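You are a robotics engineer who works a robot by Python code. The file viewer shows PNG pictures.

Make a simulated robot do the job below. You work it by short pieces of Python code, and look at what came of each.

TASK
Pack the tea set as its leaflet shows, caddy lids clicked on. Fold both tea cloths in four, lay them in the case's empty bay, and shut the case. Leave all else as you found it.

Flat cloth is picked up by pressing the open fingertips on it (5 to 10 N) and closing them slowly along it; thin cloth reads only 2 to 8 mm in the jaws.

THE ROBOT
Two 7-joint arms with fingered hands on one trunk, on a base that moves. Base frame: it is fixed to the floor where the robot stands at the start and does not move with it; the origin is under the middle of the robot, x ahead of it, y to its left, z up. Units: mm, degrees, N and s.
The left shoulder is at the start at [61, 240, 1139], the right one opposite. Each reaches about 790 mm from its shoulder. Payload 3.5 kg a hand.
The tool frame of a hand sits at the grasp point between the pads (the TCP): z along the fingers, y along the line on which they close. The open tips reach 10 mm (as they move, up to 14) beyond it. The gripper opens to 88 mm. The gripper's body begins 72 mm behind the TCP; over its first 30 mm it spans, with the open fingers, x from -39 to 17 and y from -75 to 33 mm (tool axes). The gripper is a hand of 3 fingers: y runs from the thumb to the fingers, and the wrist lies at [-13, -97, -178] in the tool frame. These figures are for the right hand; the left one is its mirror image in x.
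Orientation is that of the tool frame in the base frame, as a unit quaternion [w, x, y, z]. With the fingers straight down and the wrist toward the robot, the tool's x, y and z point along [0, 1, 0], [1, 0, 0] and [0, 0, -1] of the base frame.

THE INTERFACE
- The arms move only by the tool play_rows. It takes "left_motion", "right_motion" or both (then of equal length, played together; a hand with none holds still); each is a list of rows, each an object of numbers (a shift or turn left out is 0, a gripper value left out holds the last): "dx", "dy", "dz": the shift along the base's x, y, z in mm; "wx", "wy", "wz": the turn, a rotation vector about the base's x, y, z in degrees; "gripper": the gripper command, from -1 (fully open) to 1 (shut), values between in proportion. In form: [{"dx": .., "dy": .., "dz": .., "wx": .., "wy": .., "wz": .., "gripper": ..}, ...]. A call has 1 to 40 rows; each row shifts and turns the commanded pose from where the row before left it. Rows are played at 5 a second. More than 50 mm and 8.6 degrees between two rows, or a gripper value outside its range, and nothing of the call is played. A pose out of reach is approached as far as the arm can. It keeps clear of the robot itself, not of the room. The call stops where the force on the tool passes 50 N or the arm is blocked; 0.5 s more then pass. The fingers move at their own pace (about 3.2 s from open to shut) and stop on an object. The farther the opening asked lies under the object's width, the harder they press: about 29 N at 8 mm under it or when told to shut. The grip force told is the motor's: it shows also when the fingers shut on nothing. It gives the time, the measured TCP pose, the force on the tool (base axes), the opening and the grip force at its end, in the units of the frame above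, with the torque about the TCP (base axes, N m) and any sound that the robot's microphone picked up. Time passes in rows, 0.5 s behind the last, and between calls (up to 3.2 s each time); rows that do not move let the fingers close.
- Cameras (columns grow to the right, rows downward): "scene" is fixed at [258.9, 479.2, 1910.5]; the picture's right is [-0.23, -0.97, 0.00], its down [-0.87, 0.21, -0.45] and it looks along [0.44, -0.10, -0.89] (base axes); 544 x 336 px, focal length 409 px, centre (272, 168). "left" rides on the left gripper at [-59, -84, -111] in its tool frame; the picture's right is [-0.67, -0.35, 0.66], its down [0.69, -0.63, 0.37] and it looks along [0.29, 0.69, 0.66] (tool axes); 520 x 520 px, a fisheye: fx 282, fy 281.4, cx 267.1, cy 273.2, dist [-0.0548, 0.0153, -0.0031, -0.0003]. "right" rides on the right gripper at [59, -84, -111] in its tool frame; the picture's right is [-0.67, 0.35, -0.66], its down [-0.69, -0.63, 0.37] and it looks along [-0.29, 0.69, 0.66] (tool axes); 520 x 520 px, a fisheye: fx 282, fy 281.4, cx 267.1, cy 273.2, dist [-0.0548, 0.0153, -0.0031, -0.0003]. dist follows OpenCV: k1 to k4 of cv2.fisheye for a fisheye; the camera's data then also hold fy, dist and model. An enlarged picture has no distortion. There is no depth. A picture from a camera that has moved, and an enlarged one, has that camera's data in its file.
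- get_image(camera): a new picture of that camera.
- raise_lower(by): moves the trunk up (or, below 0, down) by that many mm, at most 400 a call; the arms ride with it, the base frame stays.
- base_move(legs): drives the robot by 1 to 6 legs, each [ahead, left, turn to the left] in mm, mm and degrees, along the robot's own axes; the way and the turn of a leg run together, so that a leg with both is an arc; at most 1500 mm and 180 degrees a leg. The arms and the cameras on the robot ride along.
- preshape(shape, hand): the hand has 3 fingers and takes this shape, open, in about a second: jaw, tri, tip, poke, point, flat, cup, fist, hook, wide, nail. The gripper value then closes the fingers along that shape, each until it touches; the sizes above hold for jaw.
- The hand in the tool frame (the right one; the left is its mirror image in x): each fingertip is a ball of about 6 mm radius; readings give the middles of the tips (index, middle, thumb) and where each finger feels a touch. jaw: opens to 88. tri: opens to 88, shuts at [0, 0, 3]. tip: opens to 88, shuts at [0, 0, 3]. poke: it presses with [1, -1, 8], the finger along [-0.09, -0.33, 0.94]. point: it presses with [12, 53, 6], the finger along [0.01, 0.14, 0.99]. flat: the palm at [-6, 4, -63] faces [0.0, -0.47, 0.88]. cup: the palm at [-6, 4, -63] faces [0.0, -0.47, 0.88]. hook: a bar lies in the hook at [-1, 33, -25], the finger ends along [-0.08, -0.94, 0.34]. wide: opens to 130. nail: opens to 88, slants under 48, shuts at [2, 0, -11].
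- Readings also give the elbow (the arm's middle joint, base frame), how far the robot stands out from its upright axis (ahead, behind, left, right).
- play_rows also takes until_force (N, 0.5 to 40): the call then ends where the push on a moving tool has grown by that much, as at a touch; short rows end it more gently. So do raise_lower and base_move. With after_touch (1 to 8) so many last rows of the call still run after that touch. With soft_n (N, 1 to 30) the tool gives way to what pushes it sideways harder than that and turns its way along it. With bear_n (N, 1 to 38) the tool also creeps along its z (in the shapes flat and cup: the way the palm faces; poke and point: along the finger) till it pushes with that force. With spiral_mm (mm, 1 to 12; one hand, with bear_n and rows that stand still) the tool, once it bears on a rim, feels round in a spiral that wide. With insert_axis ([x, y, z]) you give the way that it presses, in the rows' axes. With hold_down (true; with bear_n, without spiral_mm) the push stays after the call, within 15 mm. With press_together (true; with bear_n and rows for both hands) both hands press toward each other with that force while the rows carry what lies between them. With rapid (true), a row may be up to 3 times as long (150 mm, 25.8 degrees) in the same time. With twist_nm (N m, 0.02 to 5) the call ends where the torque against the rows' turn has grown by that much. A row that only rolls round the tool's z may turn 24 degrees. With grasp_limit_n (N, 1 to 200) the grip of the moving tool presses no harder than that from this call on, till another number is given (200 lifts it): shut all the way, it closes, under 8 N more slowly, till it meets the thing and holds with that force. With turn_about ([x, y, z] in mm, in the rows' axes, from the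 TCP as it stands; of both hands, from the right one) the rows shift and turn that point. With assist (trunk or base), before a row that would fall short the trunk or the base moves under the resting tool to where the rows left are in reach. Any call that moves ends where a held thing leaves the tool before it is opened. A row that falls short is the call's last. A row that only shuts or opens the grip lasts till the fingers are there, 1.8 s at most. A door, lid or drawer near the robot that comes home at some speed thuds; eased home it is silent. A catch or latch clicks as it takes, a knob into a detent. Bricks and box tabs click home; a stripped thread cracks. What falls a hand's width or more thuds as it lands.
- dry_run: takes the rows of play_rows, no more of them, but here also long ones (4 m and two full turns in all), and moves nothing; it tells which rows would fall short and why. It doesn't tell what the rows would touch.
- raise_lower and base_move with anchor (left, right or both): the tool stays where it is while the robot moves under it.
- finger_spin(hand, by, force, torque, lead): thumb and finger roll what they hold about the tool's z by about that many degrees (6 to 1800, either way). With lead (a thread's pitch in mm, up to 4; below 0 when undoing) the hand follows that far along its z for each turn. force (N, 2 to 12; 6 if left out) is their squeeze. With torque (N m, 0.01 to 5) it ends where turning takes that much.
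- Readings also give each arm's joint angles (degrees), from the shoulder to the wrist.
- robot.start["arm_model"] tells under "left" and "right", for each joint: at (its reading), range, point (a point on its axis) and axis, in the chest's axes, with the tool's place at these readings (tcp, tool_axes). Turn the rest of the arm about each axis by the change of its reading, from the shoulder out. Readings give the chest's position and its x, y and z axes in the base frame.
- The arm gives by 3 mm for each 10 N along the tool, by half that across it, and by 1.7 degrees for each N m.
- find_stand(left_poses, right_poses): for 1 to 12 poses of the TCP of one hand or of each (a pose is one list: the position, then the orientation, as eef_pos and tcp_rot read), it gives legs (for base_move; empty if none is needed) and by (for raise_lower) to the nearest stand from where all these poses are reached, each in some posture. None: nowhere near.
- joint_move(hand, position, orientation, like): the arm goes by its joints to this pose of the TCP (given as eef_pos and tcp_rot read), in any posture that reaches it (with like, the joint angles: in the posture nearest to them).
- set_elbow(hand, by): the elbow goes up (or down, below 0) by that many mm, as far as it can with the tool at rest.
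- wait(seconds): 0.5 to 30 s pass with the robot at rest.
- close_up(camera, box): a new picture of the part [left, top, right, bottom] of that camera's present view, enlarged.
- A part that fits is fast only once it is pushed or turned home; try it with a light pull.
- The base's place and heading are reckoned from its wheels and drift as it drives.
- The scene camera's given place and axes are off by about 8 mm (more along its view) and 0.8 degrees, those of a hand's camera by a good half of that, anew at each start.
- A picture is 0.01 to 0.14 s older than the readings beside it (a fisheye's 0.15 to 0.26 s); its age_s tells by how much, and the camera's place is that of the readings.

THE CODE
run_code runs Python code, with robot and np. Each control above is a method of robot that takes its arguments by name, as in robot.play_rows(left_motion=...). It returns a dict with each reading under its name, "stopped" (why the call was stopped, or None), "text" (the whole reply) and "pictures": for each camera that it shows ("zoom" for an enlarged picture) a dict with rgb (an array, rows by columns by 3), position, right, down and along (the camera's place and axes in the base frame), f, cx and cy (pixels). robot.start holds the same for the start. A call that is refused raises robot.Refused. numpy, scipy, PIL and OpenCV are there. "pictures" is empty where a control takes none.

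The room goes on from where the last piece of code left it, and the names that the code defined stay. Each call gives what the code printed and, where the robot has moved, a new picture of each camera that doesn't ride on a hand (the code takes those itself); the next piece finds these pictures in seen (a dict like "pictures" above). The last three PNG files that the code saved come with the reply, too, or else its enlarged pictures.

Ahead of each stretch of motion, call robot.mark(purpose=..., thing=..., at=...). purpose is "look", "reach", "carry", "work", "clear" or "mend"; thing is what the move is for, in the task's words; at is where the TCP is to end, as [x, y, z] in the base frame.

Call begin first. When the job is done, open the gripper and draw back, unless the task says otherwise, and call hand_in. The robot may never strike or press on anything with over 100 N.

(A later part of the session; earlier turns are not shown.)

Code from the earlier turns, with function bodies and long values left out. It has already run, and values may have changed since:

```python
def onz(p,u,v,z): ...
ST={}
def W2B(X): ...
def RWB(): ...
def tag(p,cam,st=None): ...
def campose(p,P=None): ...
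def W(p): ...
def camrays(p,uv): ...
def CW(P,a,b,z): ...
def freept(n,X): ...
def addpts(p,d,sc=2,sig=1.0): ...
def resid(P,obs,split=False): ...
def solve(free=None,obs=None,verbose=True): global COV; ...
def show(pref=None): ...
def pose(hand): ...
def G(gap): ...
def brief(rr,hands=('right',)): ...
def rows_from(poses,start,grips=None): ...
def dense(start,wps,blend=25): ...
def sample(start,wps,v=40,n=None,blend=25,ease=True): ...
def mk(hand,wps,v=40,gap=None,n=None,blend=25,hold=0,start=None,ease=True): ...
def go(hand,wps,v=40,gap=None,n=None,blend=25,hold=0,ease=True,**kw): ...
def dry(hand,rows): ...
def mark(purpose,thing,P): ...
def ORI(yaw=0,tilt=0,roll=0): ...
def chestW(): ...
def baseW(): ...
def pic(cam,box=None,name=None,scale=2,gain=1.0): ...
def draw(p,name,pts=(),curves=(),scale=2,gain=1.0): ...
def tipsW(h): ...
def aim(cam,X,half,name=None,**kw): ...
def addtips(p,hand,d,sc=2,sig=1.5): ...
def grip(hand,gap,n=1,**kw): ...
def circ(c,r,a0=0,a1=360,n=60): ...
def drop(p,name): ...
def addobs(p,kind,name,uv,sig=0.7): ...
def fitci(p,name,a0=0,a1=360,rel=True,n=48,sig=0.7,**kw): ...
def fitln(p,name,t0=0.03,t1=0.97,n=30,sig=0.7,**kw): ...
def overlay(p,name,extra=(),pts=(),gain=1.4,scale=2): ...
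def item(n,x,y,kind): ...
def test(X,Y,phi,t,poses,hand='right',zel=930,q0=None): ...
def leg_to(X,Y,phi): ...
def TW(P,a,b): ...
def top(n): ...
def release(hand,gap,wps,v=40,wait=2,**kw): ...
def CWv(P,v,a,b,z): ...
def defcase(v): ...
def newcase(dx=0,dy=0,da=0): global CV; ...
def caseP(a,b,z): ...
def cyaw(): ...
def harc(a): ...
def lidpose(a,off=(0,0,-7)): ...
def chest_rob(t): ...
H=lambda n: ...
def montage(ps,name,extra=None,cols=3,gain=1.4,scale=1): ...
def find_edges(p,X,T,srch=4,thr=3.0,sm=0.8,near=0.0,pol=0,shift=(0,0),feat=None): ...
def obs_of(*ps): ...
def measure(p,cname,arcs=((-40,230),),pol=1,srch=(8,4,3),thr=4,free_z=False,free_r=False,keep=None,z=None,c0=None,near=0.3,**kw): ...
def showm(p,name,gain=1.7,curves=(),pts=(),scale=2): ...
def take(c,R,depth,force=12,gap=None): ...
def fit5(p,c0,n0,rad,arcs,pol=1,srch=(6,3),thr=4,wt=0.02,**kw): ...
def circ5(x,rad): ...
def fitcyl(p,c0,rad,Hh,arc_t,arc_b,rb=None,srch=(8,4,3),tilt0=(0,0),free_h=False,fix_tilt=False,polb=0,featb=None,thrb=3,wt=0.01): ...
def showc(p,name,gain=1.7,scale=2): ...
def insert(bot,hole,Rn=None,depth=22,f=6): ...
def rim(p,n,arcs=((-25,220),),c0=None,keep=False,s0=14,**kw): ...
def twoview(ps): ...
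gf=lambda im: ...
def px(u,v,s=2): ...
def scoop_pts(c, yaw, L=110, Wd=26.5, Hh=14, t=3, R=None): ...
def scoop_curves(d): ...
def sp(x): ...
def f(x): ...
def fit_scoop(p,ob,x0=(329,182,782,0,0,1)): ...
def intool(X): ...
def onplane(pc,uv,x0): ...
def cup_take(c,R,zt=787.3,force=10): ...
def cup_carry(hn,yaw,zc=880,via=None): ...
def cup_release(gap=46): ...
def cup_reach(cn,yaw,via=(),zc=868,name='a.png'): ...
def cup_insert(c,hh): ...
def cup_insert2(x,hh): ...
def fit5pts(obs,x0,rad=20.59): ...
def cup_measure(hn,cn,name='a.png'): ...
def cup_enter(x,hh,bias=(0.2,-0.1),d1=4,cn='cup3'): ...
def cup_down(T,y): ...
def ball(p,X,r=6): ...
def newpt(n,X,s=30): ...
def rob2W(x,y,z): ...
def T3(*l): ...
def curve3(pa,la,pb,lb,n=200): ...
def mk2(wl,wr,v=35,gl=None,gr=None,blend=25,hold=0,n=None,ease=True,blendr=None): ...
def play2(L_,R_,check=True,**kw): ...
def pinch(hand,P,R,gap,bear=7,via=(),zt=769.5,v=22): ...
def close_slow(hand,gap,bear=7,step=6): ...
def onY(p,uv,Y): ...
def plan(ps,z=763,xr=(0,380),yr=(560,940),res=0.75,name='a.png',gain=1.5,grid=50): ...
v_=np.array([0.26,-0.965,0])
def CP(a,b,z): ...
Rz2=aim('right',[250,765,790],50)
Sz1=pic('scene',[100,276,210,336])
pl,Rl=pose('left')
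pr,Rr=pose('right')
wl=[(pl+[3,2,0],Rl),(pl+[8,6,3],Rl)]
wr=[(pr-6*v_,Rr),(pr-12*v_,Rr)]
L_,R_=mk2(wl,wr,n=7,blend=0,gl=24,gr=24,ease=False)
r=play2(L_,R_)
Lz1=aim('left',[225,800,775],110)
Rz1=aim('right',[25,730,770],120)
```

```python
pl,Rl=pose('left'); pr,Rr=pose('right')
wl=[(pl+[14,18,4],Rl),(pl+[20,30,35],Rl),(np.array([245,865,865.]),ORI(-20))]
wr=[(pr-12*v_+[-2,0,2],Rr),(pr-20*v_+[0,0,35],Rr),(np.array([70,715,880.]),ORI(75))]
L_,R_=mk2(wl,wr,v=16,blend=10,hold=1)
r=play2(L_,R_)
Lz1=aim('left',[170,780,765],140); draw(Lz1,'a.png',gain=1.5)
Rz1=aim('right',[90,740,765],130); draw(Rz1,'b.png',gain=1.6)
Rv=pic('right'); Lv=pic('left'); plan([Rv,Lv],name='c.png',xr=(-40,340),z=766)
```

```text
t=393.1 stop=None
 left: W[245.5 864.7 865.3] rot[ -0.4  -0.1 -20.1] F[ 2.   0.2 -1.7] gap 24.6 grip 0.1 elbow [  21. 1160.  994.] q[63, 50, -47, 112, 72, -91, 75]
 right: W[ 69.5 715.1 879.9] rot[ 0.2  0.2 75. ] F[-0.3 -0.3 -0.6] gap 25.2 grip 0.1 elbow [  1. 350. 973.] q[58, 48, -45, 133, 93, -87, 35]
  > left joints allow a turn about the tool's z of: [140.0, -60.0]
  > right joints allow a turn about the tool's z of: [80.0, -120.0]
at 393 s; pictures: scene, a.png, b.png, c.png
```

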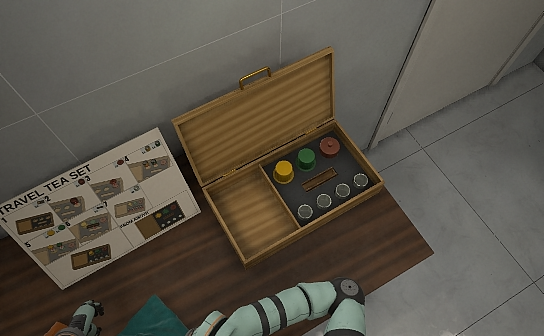

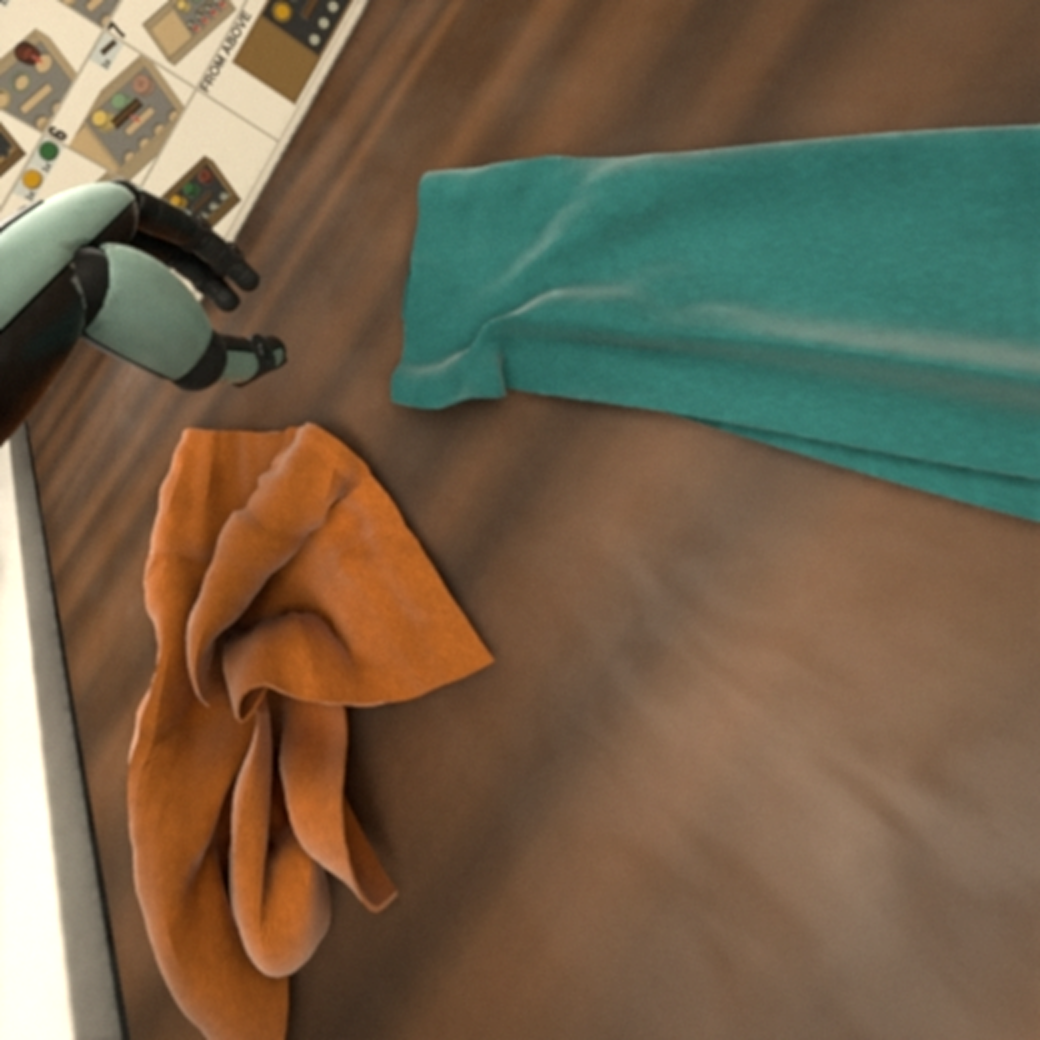

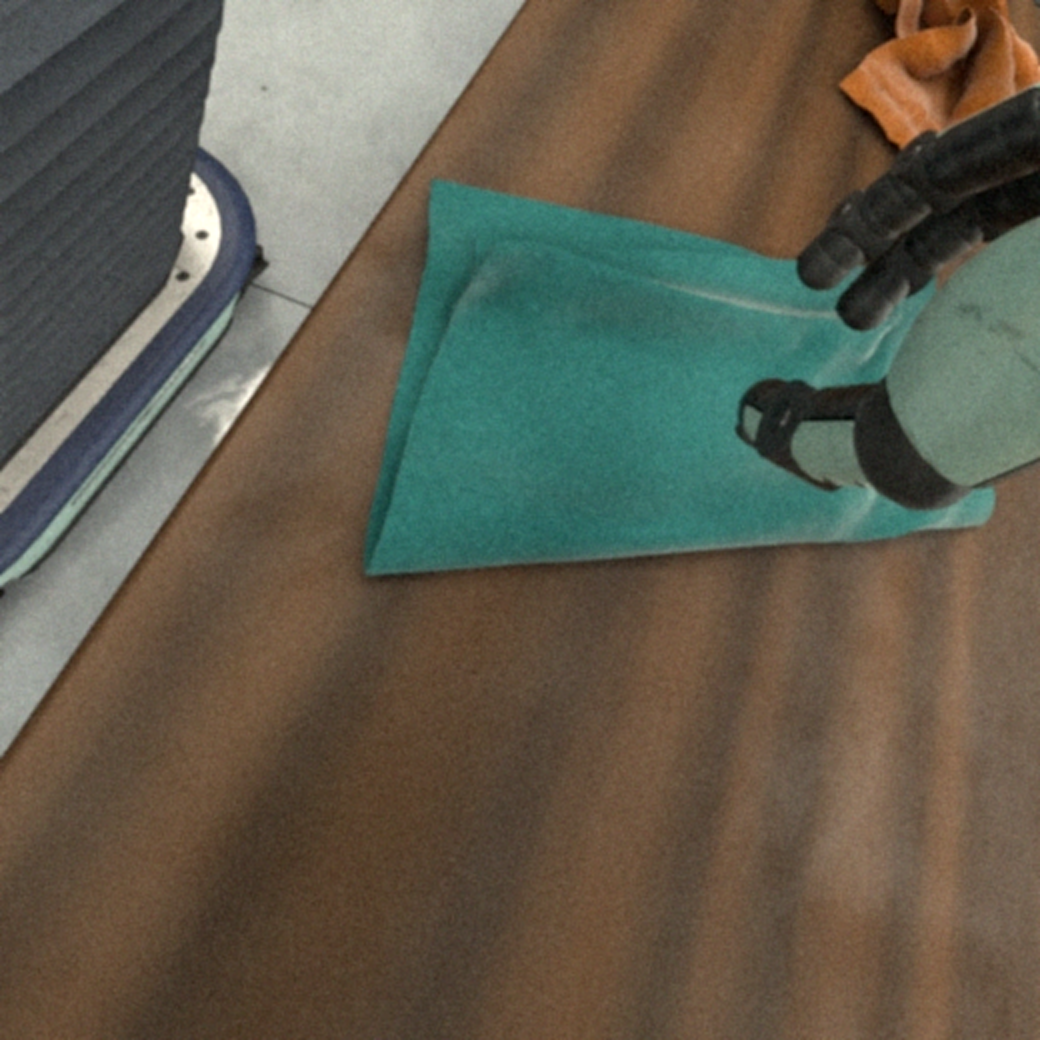

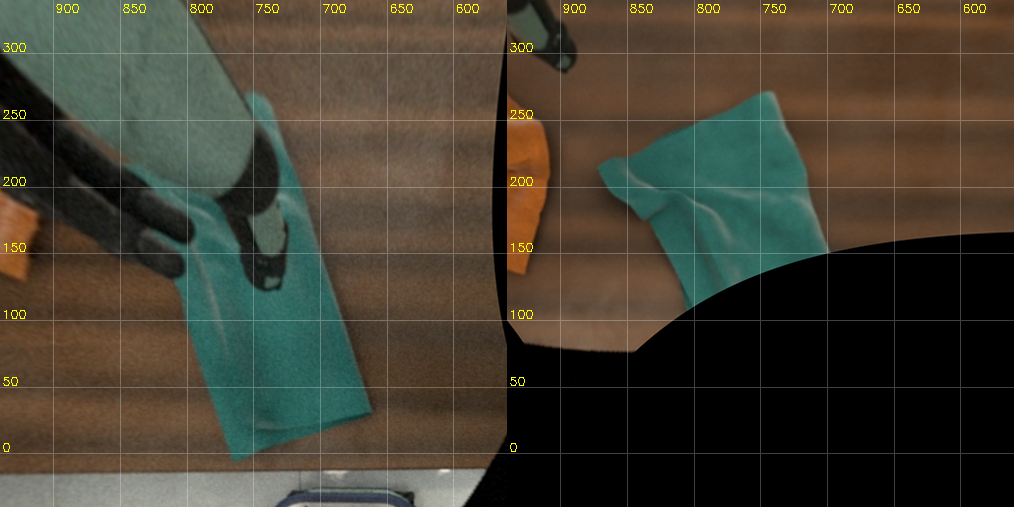

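```python
Lz2=aim('left',[215,820,768],65); draw(Lz2,'a.png',gain=1.6)
Rz2=aim('right',[20,730,766],65); draw(Rz2,'b.png',gain=1.7)
Sz1=pic('scene',[90,276,200,336]); draw(Sz1,'c.png',gain=1.6)
```

```text
at 393 s; pictures: a.png, b.png, c.png
```

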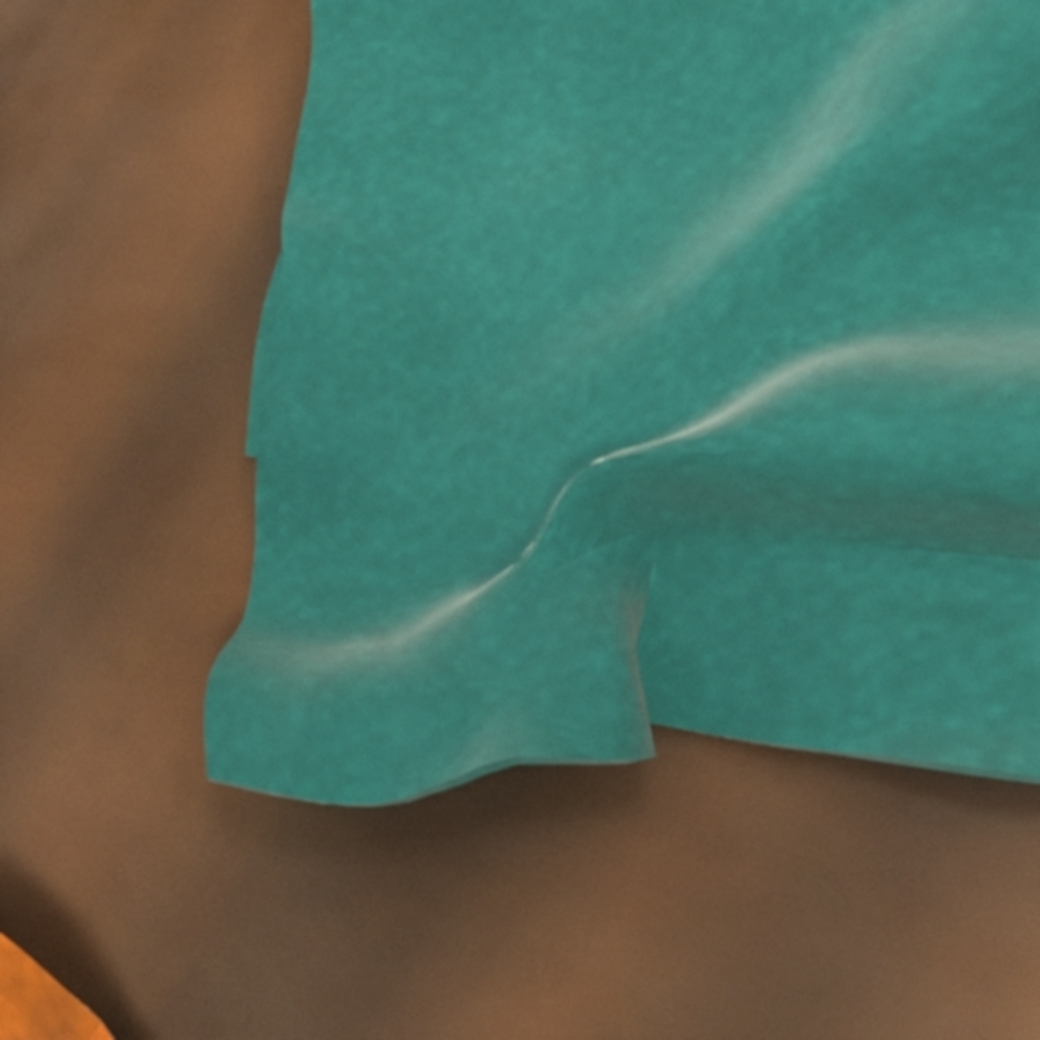

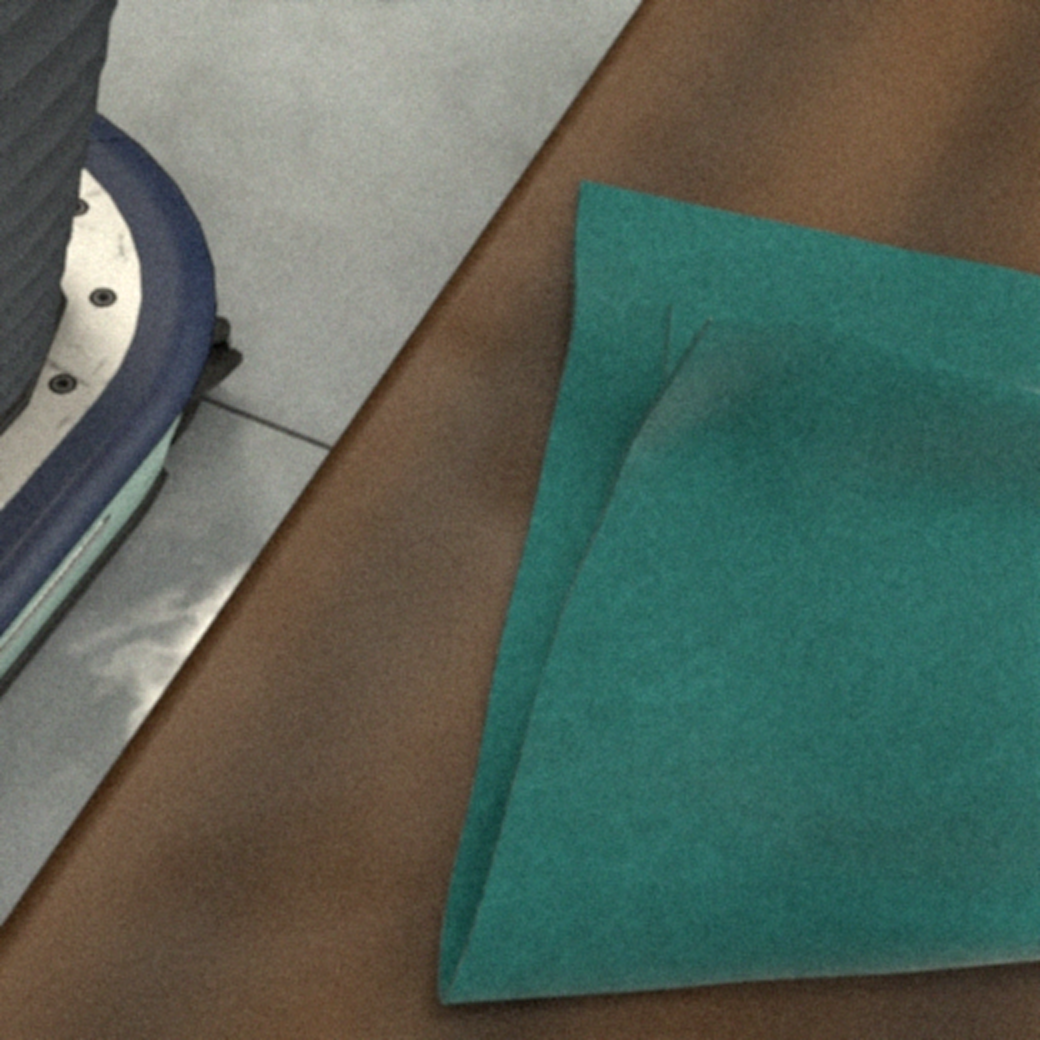

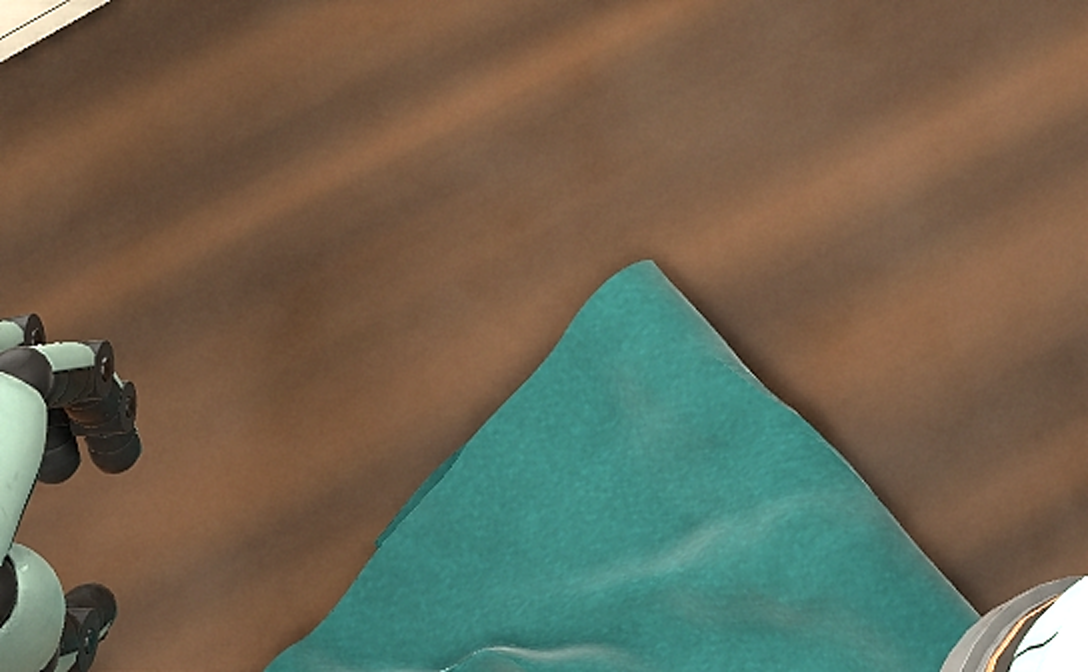

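```python
for z in (765,772,780): print(z,[onz(W(Lz2),*px(*uv),z)[:2].round(1).tolist() for uv in [(209,781),(370,807),(654,757),(246,456),(1030,782)]])
print('near top',onz(W(Rz2),*px(670,305),768).round(1),'N',onz(W(Rz2),*px(581,181),765).round(1),'nf',onz(W(Rz2),*px(441,1003),765).round(1),'ff',onz(W(Sz1),*px(650,260),766).round(1),'F',T3((Sz1,(375,547)),(Lz2,(246,456))))
RL=ORI(-66,22)
mark('mend','tea cloth',[205,850,778])
r=go('left',[(np.array([200,862,822.]),RL)],v=30,gap=34,hold=2)
Lz3=aim('left',[208,850,772],80); draw(Lz3,'a.png',gain=1.6)
```

```text
765 [[214.3, 873.2], [196.3, 862.7], [174.5, 837.9], [233.8, 831.4], [147.4, 819.7]]
772 [[211.9, 872.0], [194.4, 861.9], [173.3, 837.9], [230.8, 831.6], [147.1, 820.2]]
780 [[209.1, 870.7], [192.3, 861.0], [172.0, 837.9], [227.2, 831.9], [146.7, 820.9]]
near top [ 13.5 752.3 768. ] N [ -6.  765.2 765. ] nf [ 31.4 661.  765. ] ff [265.4 740.7 766. ] F (array([232.9, 831.3, 766.5]), [0.3, 0.3])
t=395.7 stop=None
 left: W[200.1 862.  822. ] rot[  0.1 -22.2 -65.7] F[2.  1.8 1.8] gap 33.2 grip 0.1 elbow [ -54. 1218.  965.] q[44, 59, -43, 110, 96, -39, -16]
  > left_mean force: [1.43, 2.03, 1.86]
  > right_mean force: [-0.25, -0.47, -0.59]
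  > left joints allow a turn about the tool's z of: [230.0, -130.0]
at 396 s; pictures: scene, a.png
```

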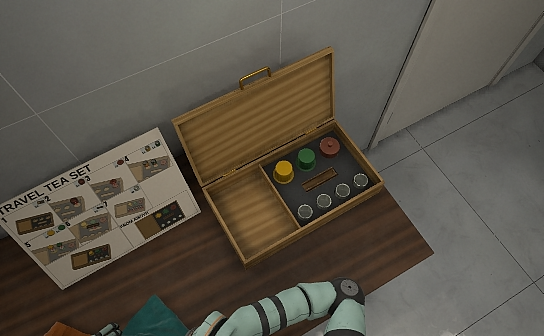

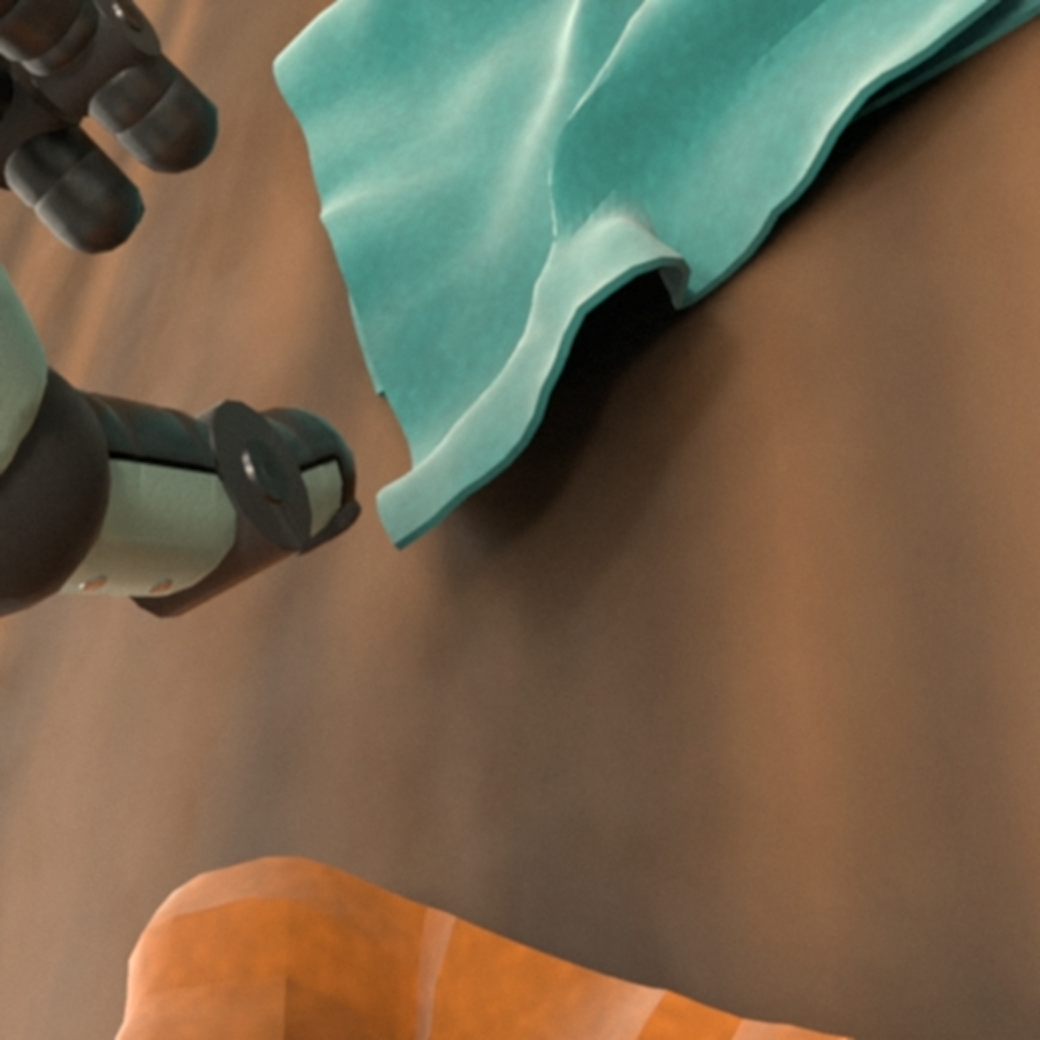

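```python
print('T2',T3((Lz2,(209,781)),(Lz3,(399,548))),'pleat top',T3((Lz2,(654,757)),(Lz3,(686,264))),'pleat foot',T3((Lz2,(652,724)),(Lz3,(682,306))),'F',T3((Lz2,(246,456)),(Lz3,(377,393))))
e=curve3(Lz3,[(460,502),(520,452),(555,375),(582,315),(640,268)],Lz2,[(209,781),(300,800),(370,807),(420,797),(480,770),(520,763),(600,764),(654,757)])
e=curve3(Lz3,[(377,497),(412,468),(405,435)],Lz2,[(209,781),(204,720),(212,665),(240,625),(254,570),(257,460)])
```

```text
T2 (array([208.8, 870.4, 778.9]), [0.7, 0.7]) pleat top (array([172.9, 837.6, 771.3]), [0.6, 0.6]) pleat foot (array([177.8, 835.2, 762.6]), [1.3, 1.3]) F (array([234.5, 831. , 762. ]), [0.7, 0.7])
(460, 502) [199.7 865.8 778. ] 0.1
(520, 452) [192.3 860.4 776.5] 0.1
(555, 375) [186.7 852.2 777.5] 0.1
(582, 315) [181.7 846.2 779. ] 0.1
(640, 268) [175.1 840.5 776.8] 0.1
(377, 497) [219.  857.8 773.1] 0.0
(412, 468) [227.4 843.8 759.1] 0.0
(405, 435) [238.2 830.6 750.7] 0.1
at 396 s; pictures: none, as the robot has not moved
```

```python
RL=ORI(-55,34); Pp=np.array([206.5,857.5,779.]); TC=Pp-3*RL[:,2]-RL@[1.5,0,0]; back=-np.r_[RL[:2,1],0]/np.linalg.norm(RL[:2,1])
r=go('left',[(TC+16*back+[0,0,22],RL),(TC+14*back+[0,0,1],RL),(TC,RL)],v=13,gap=24,blend=5,until_force=6)
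print(np.round(tipsW('left'),1))
Lz3=aim('left',TC,80); draw(Lz3,'b.png',gain=1.6)
r=grip('left',0,n=2)
Lz4=aim('left',TC,80); draw(Lz4,'a.png',gain=1.6)
```

```text
t=399.0 stop=None
 left: W[203.5 858.  781.5] rot[ -0.1 -33.8 -54.9] F[1.9 3.3 1.2] gap 25.2 grip 0.1 elbow [-101. 1207.  910.] q[30, 52, -39, 108, 79, -21, -19]
  > left joints allow a turn about the tool's z of: [0.0, 0.0]
[[208.8 842.1 788.6]
 [220.8 849.6 789.2]
 [194.8 869.8 769.3]]
t=401.6 stop=None
 left: W[204.1 857.8 781.4] rot[ -0.  -33.9 -54.9] F[1.5 1.3 0.7] gap 0.0 grip 28.9 elbow [-100. 1207.  909.] q[31, 52, -39, 108, 79, -21, -19]
  > left_mean force: [1.12, 2.88, 1.25]
  > right_mean force: [-0.29, -0.52, -0.7]
  > left joints allow a turn about the tool's z of: [0.0, 0.0]
at 402 s; pictures: scene, b.png, a.png
```

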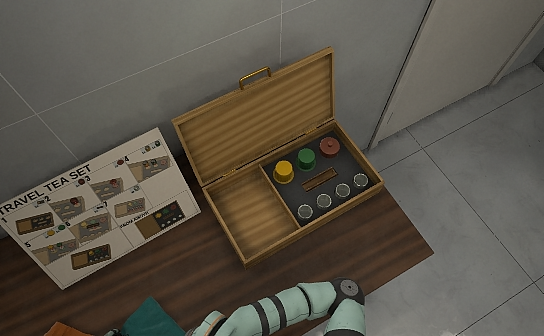

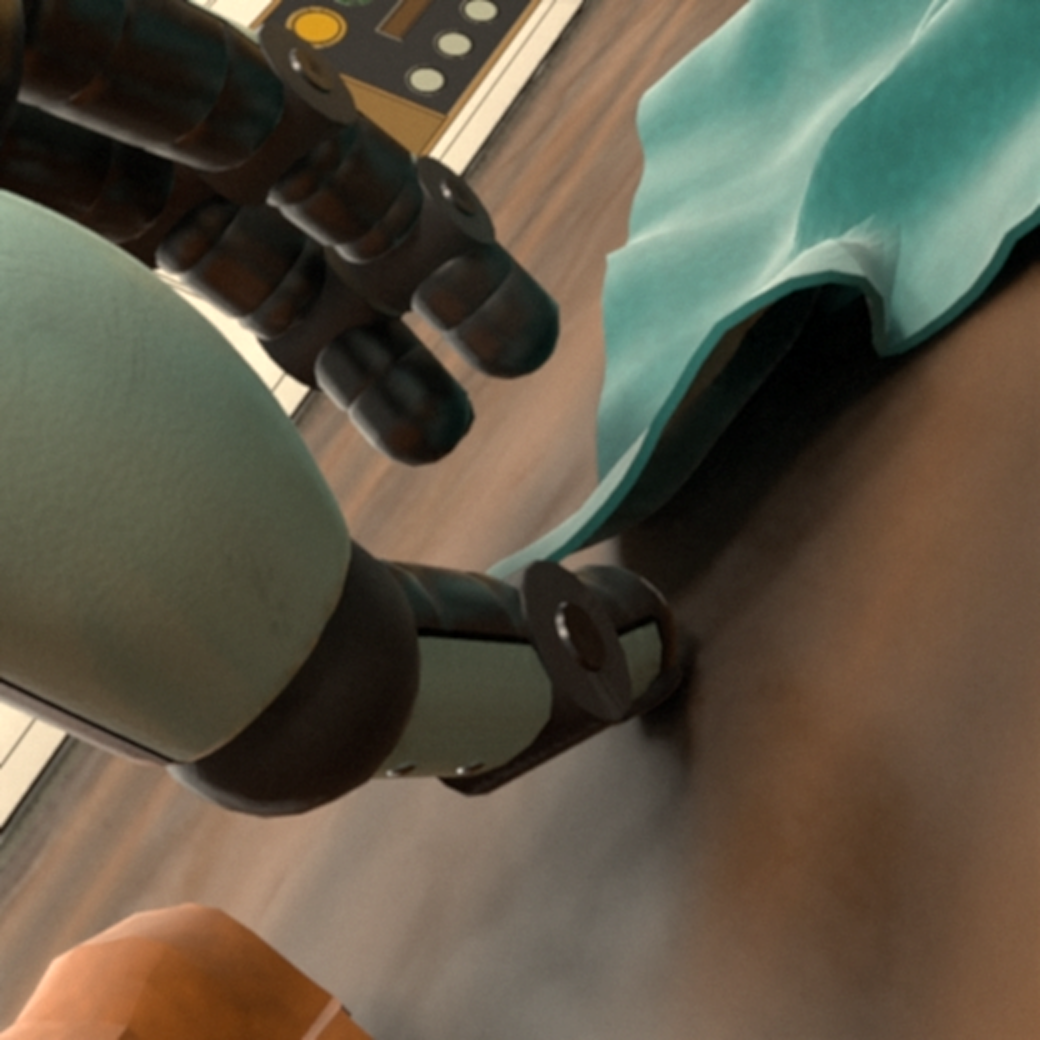

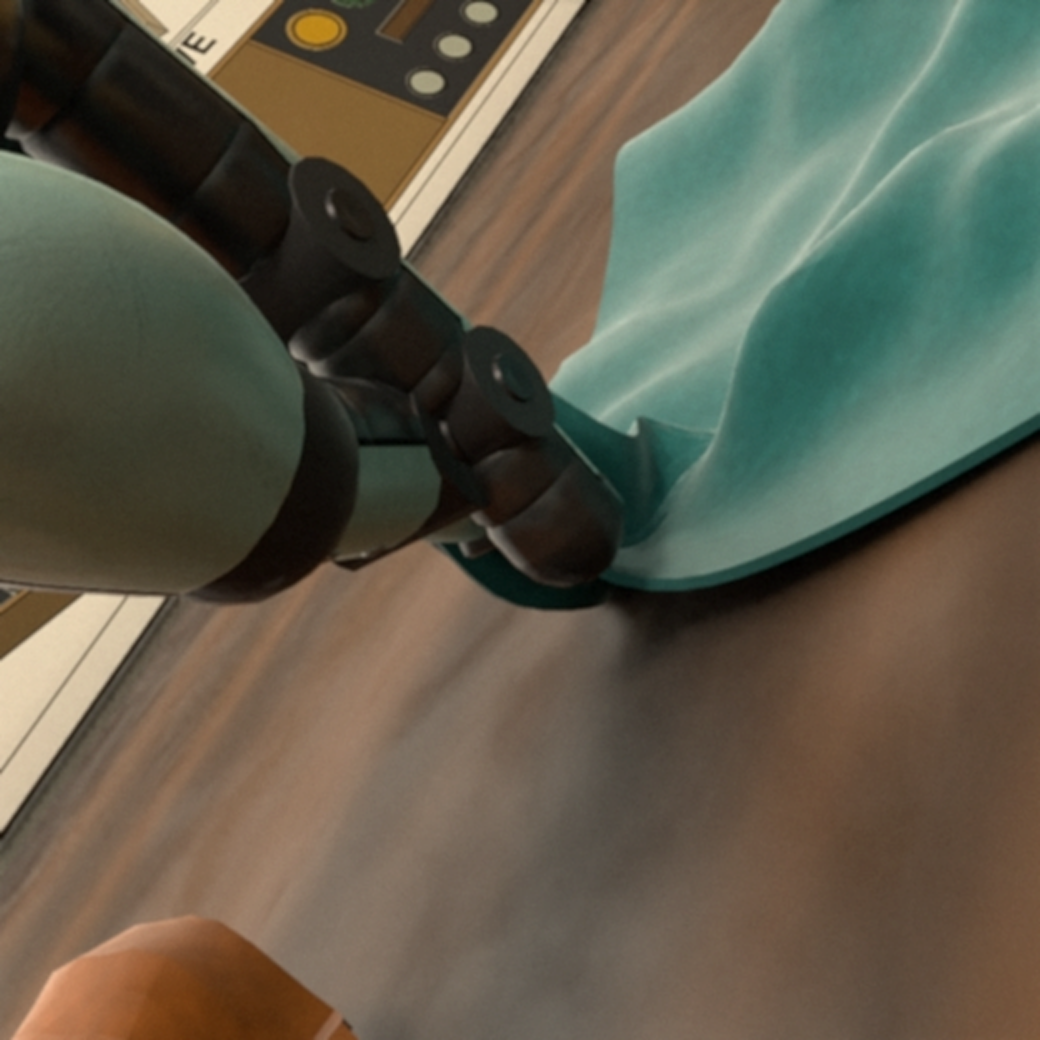

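```python
print(ST['left_fingertips'])
Rz1=aim('right',[90,740,765],130); draw(Rz1,'b.png',gain=1.6)
Sz1=pic('scene',[90,276,200,336]); draw(Sz1,'c.png',gain=1.6)
Lv=pic('left'); draw(Lv,'a.png',gain=1.4)
```

```text
[[-3.5, -9.2, -1.8], [10.1, 7.1, 7.0], [4.3, 4.4, 1.1]]
at 402 s; pictures: b.png, c.png, a.png
```

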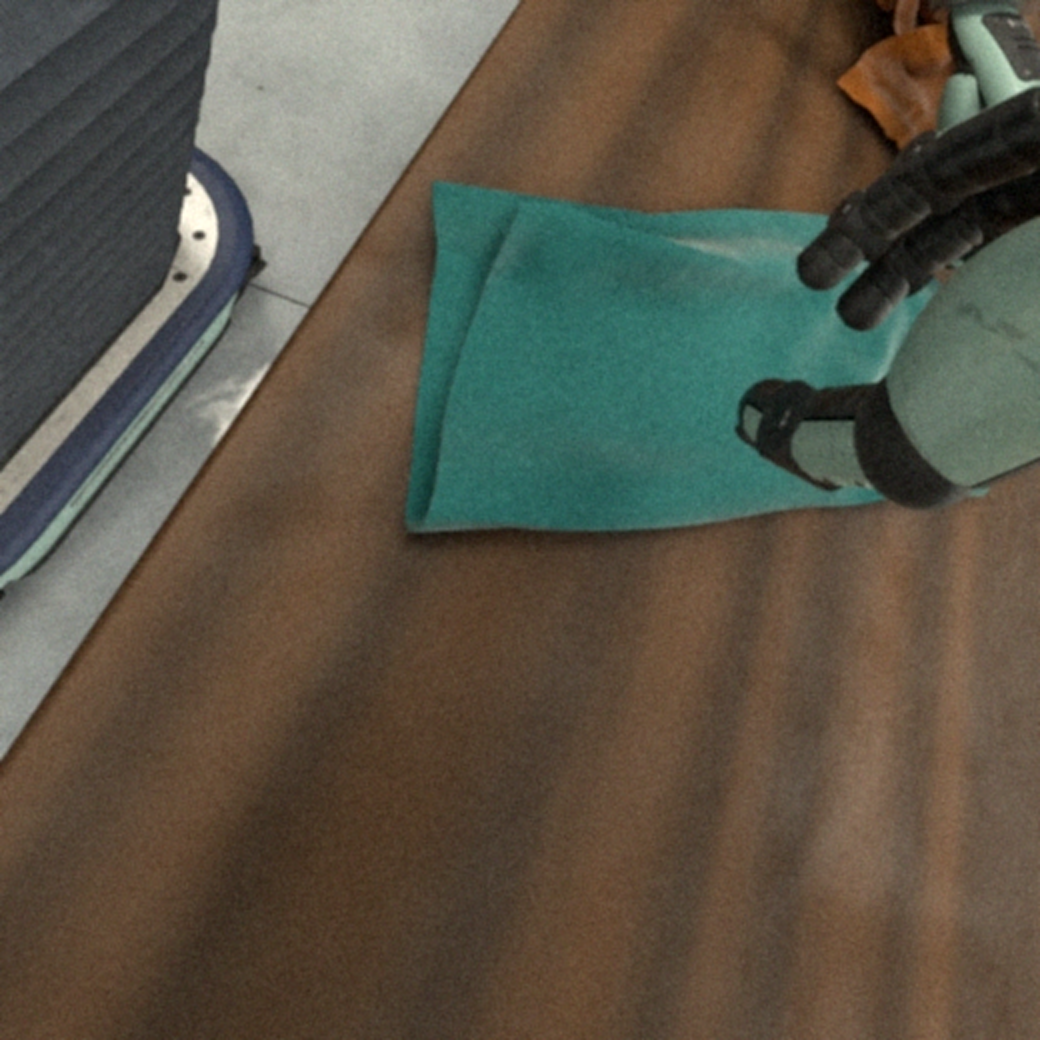

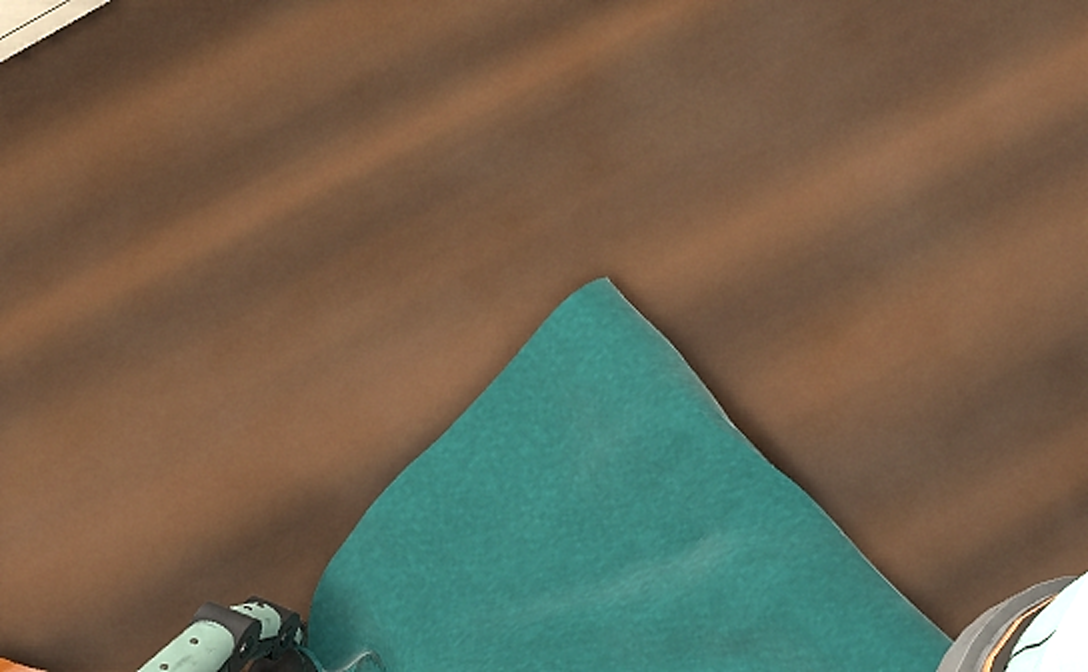

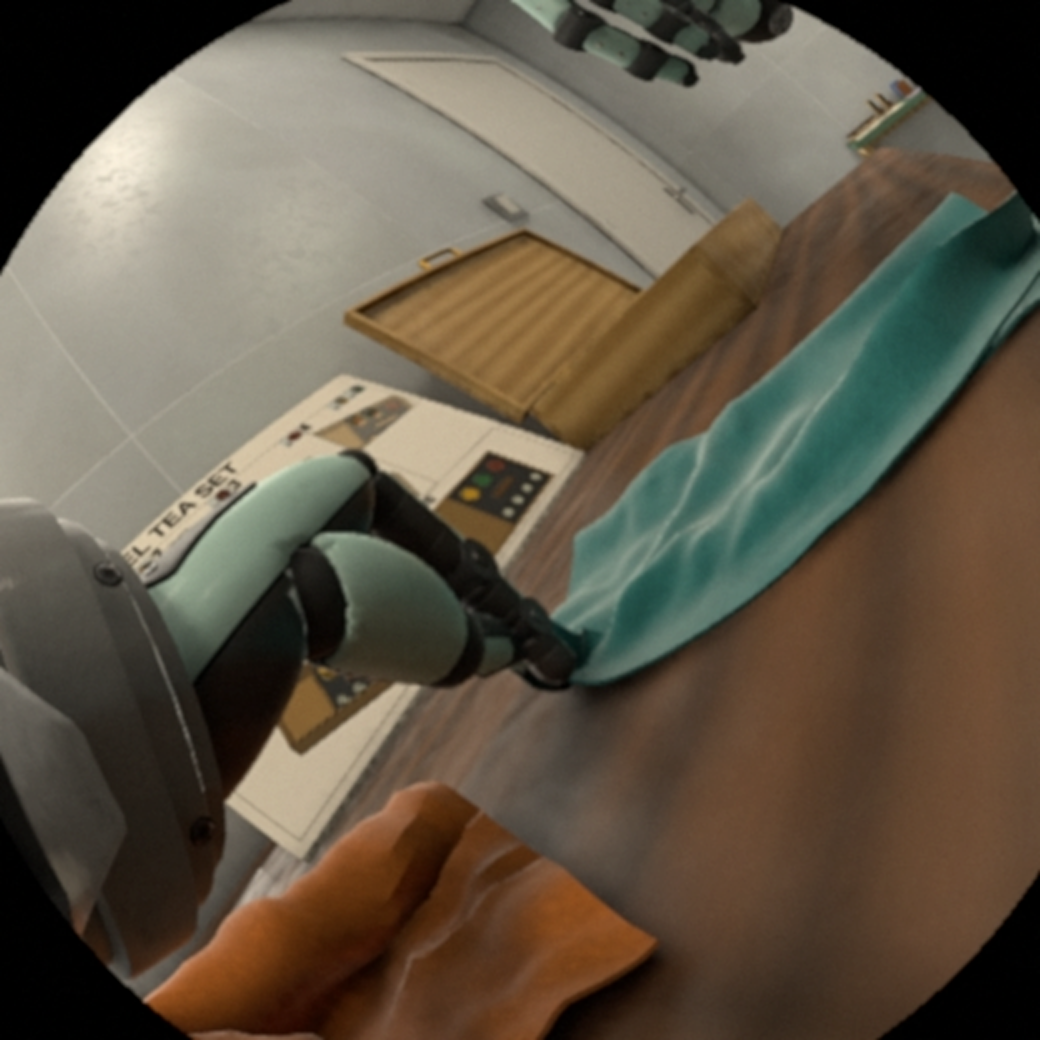

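```python
print('ff',onz(W(Sz1),*px(607,277),766).round(1),'nf',onz(W(Rz1),*px(405,530),765).round(1),'N',onz(W(Rz1),*px(433,182),765).round(1),'ntop',onz(W(Rz1),*px(521,198),768).round(1))
RL2=ORI(-58,22)
mark('mend','tea cloth',[214,800,780])
r=go('left',[(np.array([206,842,812.]),ORI(-56,28)),(np.array([211,800,836.]),RL2),(np.array([214,768,832.]),RL2),(np.array([214,782,812.]),RL2)],v=16,blend=10,hold=1)
Rz1=aim('right',[90,740,765],130); draw(Rz1,'b.png',gain=1.6)
Sz1=pic('scene',[90,276,200,336]); draw(Sz1,'c.png',gain=1.6)
Lv=pic('left'); draw(Lv,'a.png',gain=1.4)
```

```text
ff [266.9 752.5 766. ] nf [ 35.8 672.9 765. ] N [ -4.7 764.6 765. ] ntop [ 20.  772.6 768. ]
t=404.3 stop=None
 left: W[213.4 782.3 812.3] rot[ -0.1 -22.3 -57.9] F[ 1.3 -0.8  0.4] gap 0.0 grip 29.0 elbow [ -32. 1152.  909.] q[45, 42, -42, 108, 65, -48, 13]
  > left joints allow a turn about the tool's z of: [250.0, -90.0]
at 405 s; pictures: scene, b.png, c.png, a.png
```

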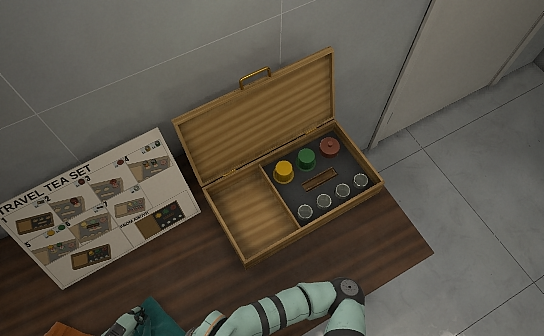

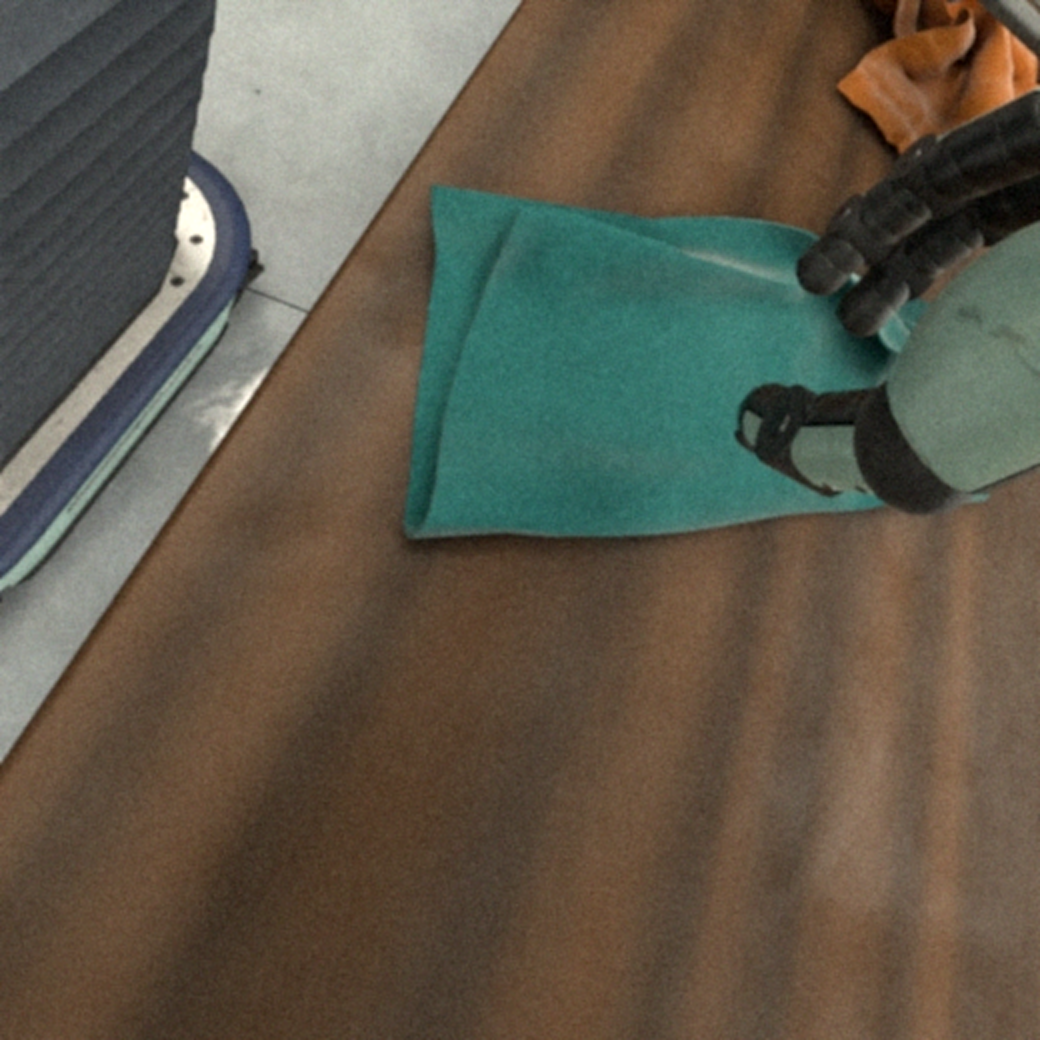

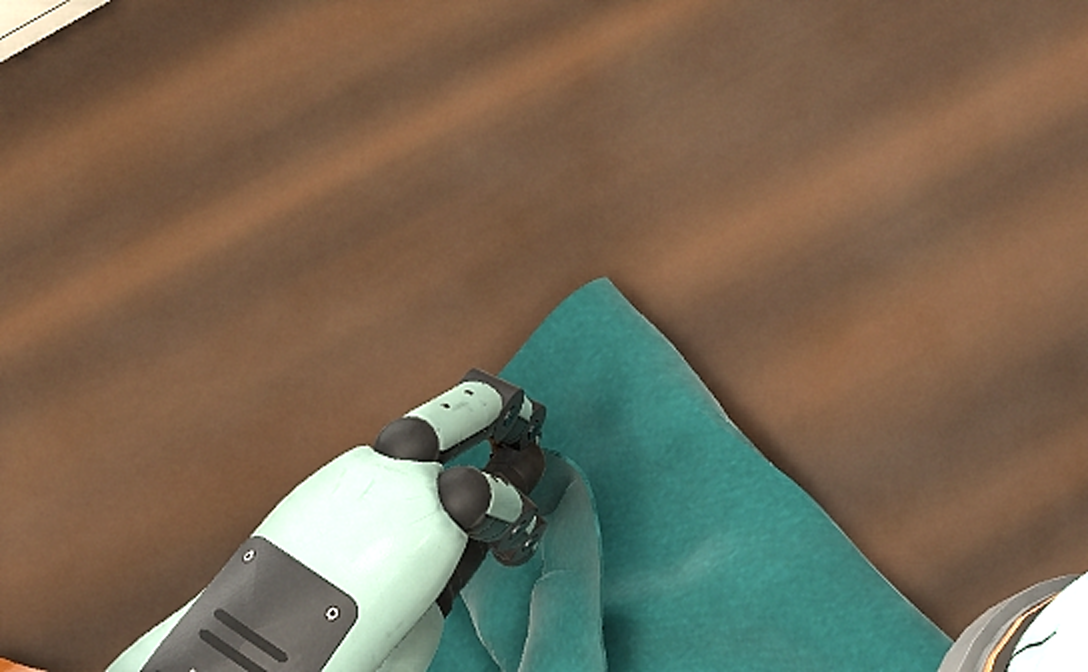

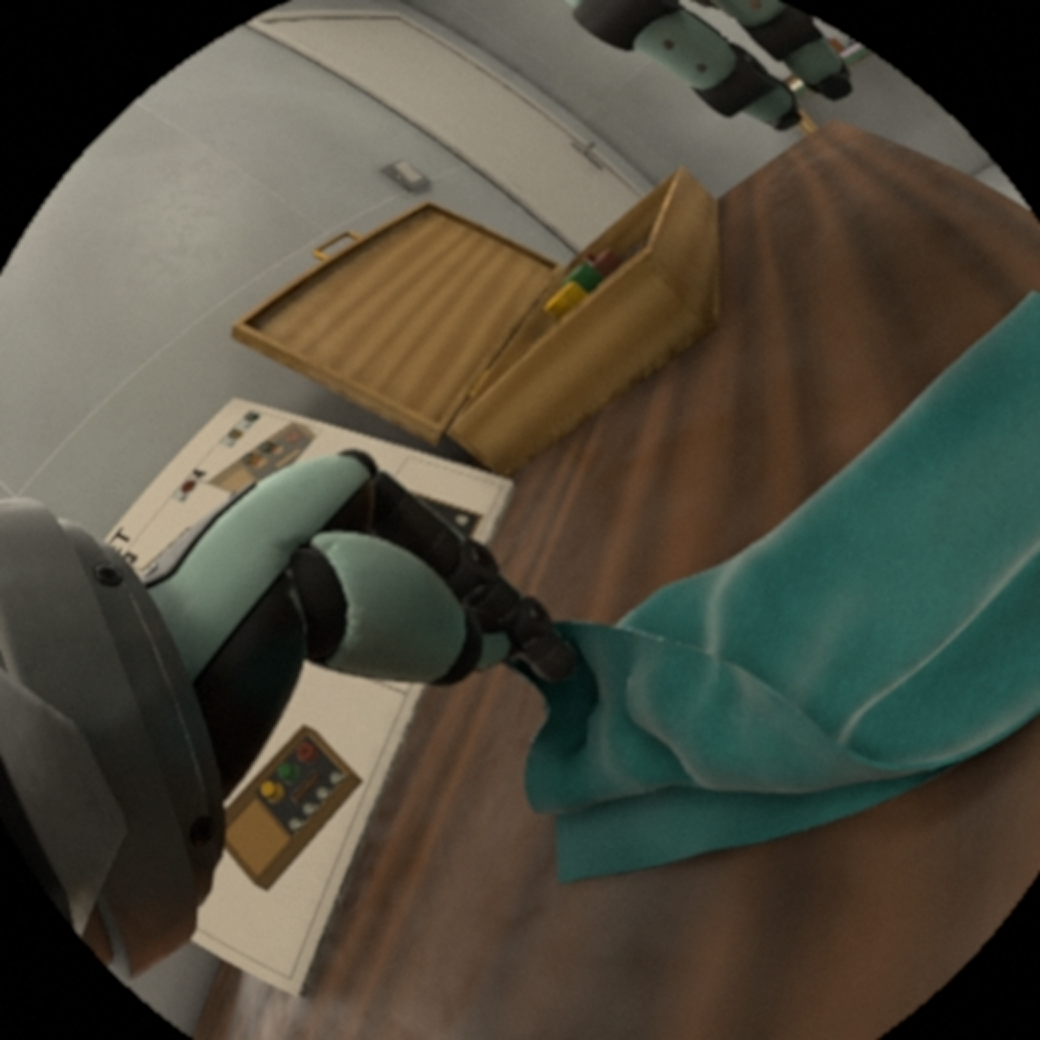

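```python
Ra1=aim('right',[30,765,772],60)
RR=ORI(102,0)
mark('mend','tea cloth',[34,762,776])
r=go('right',[(np.array([36,762,818.]),RR)],v=25,gap=30,hold=2)
Ra2=aim('right',[30,765,772],70); draw(Ra1,'a.png',gain=1.8); draw(Ra2,'b.png',gain=1.8)
```

```text
t=406.6 stop=None
 right: W[ 35.5 761.9 818.5] rot[ 1.000e-01 -2.000e-01  1.022e+02] F[-0.5 -0.3 -0.7] gap 30.0 grip 0.1 elbow [  0. 398. 927.] q[55, 36, -53, 122, 97, -86, 5]
  > left_mean force: [1.42, -0.49, 0.42]
  > right_mean force: [-0.43, -0.35, -0.81]
  > right joints allow a turn about the tool's z of: [90.0, -250.0]
at 407 s; pictures: scene, a.png, b.png
```

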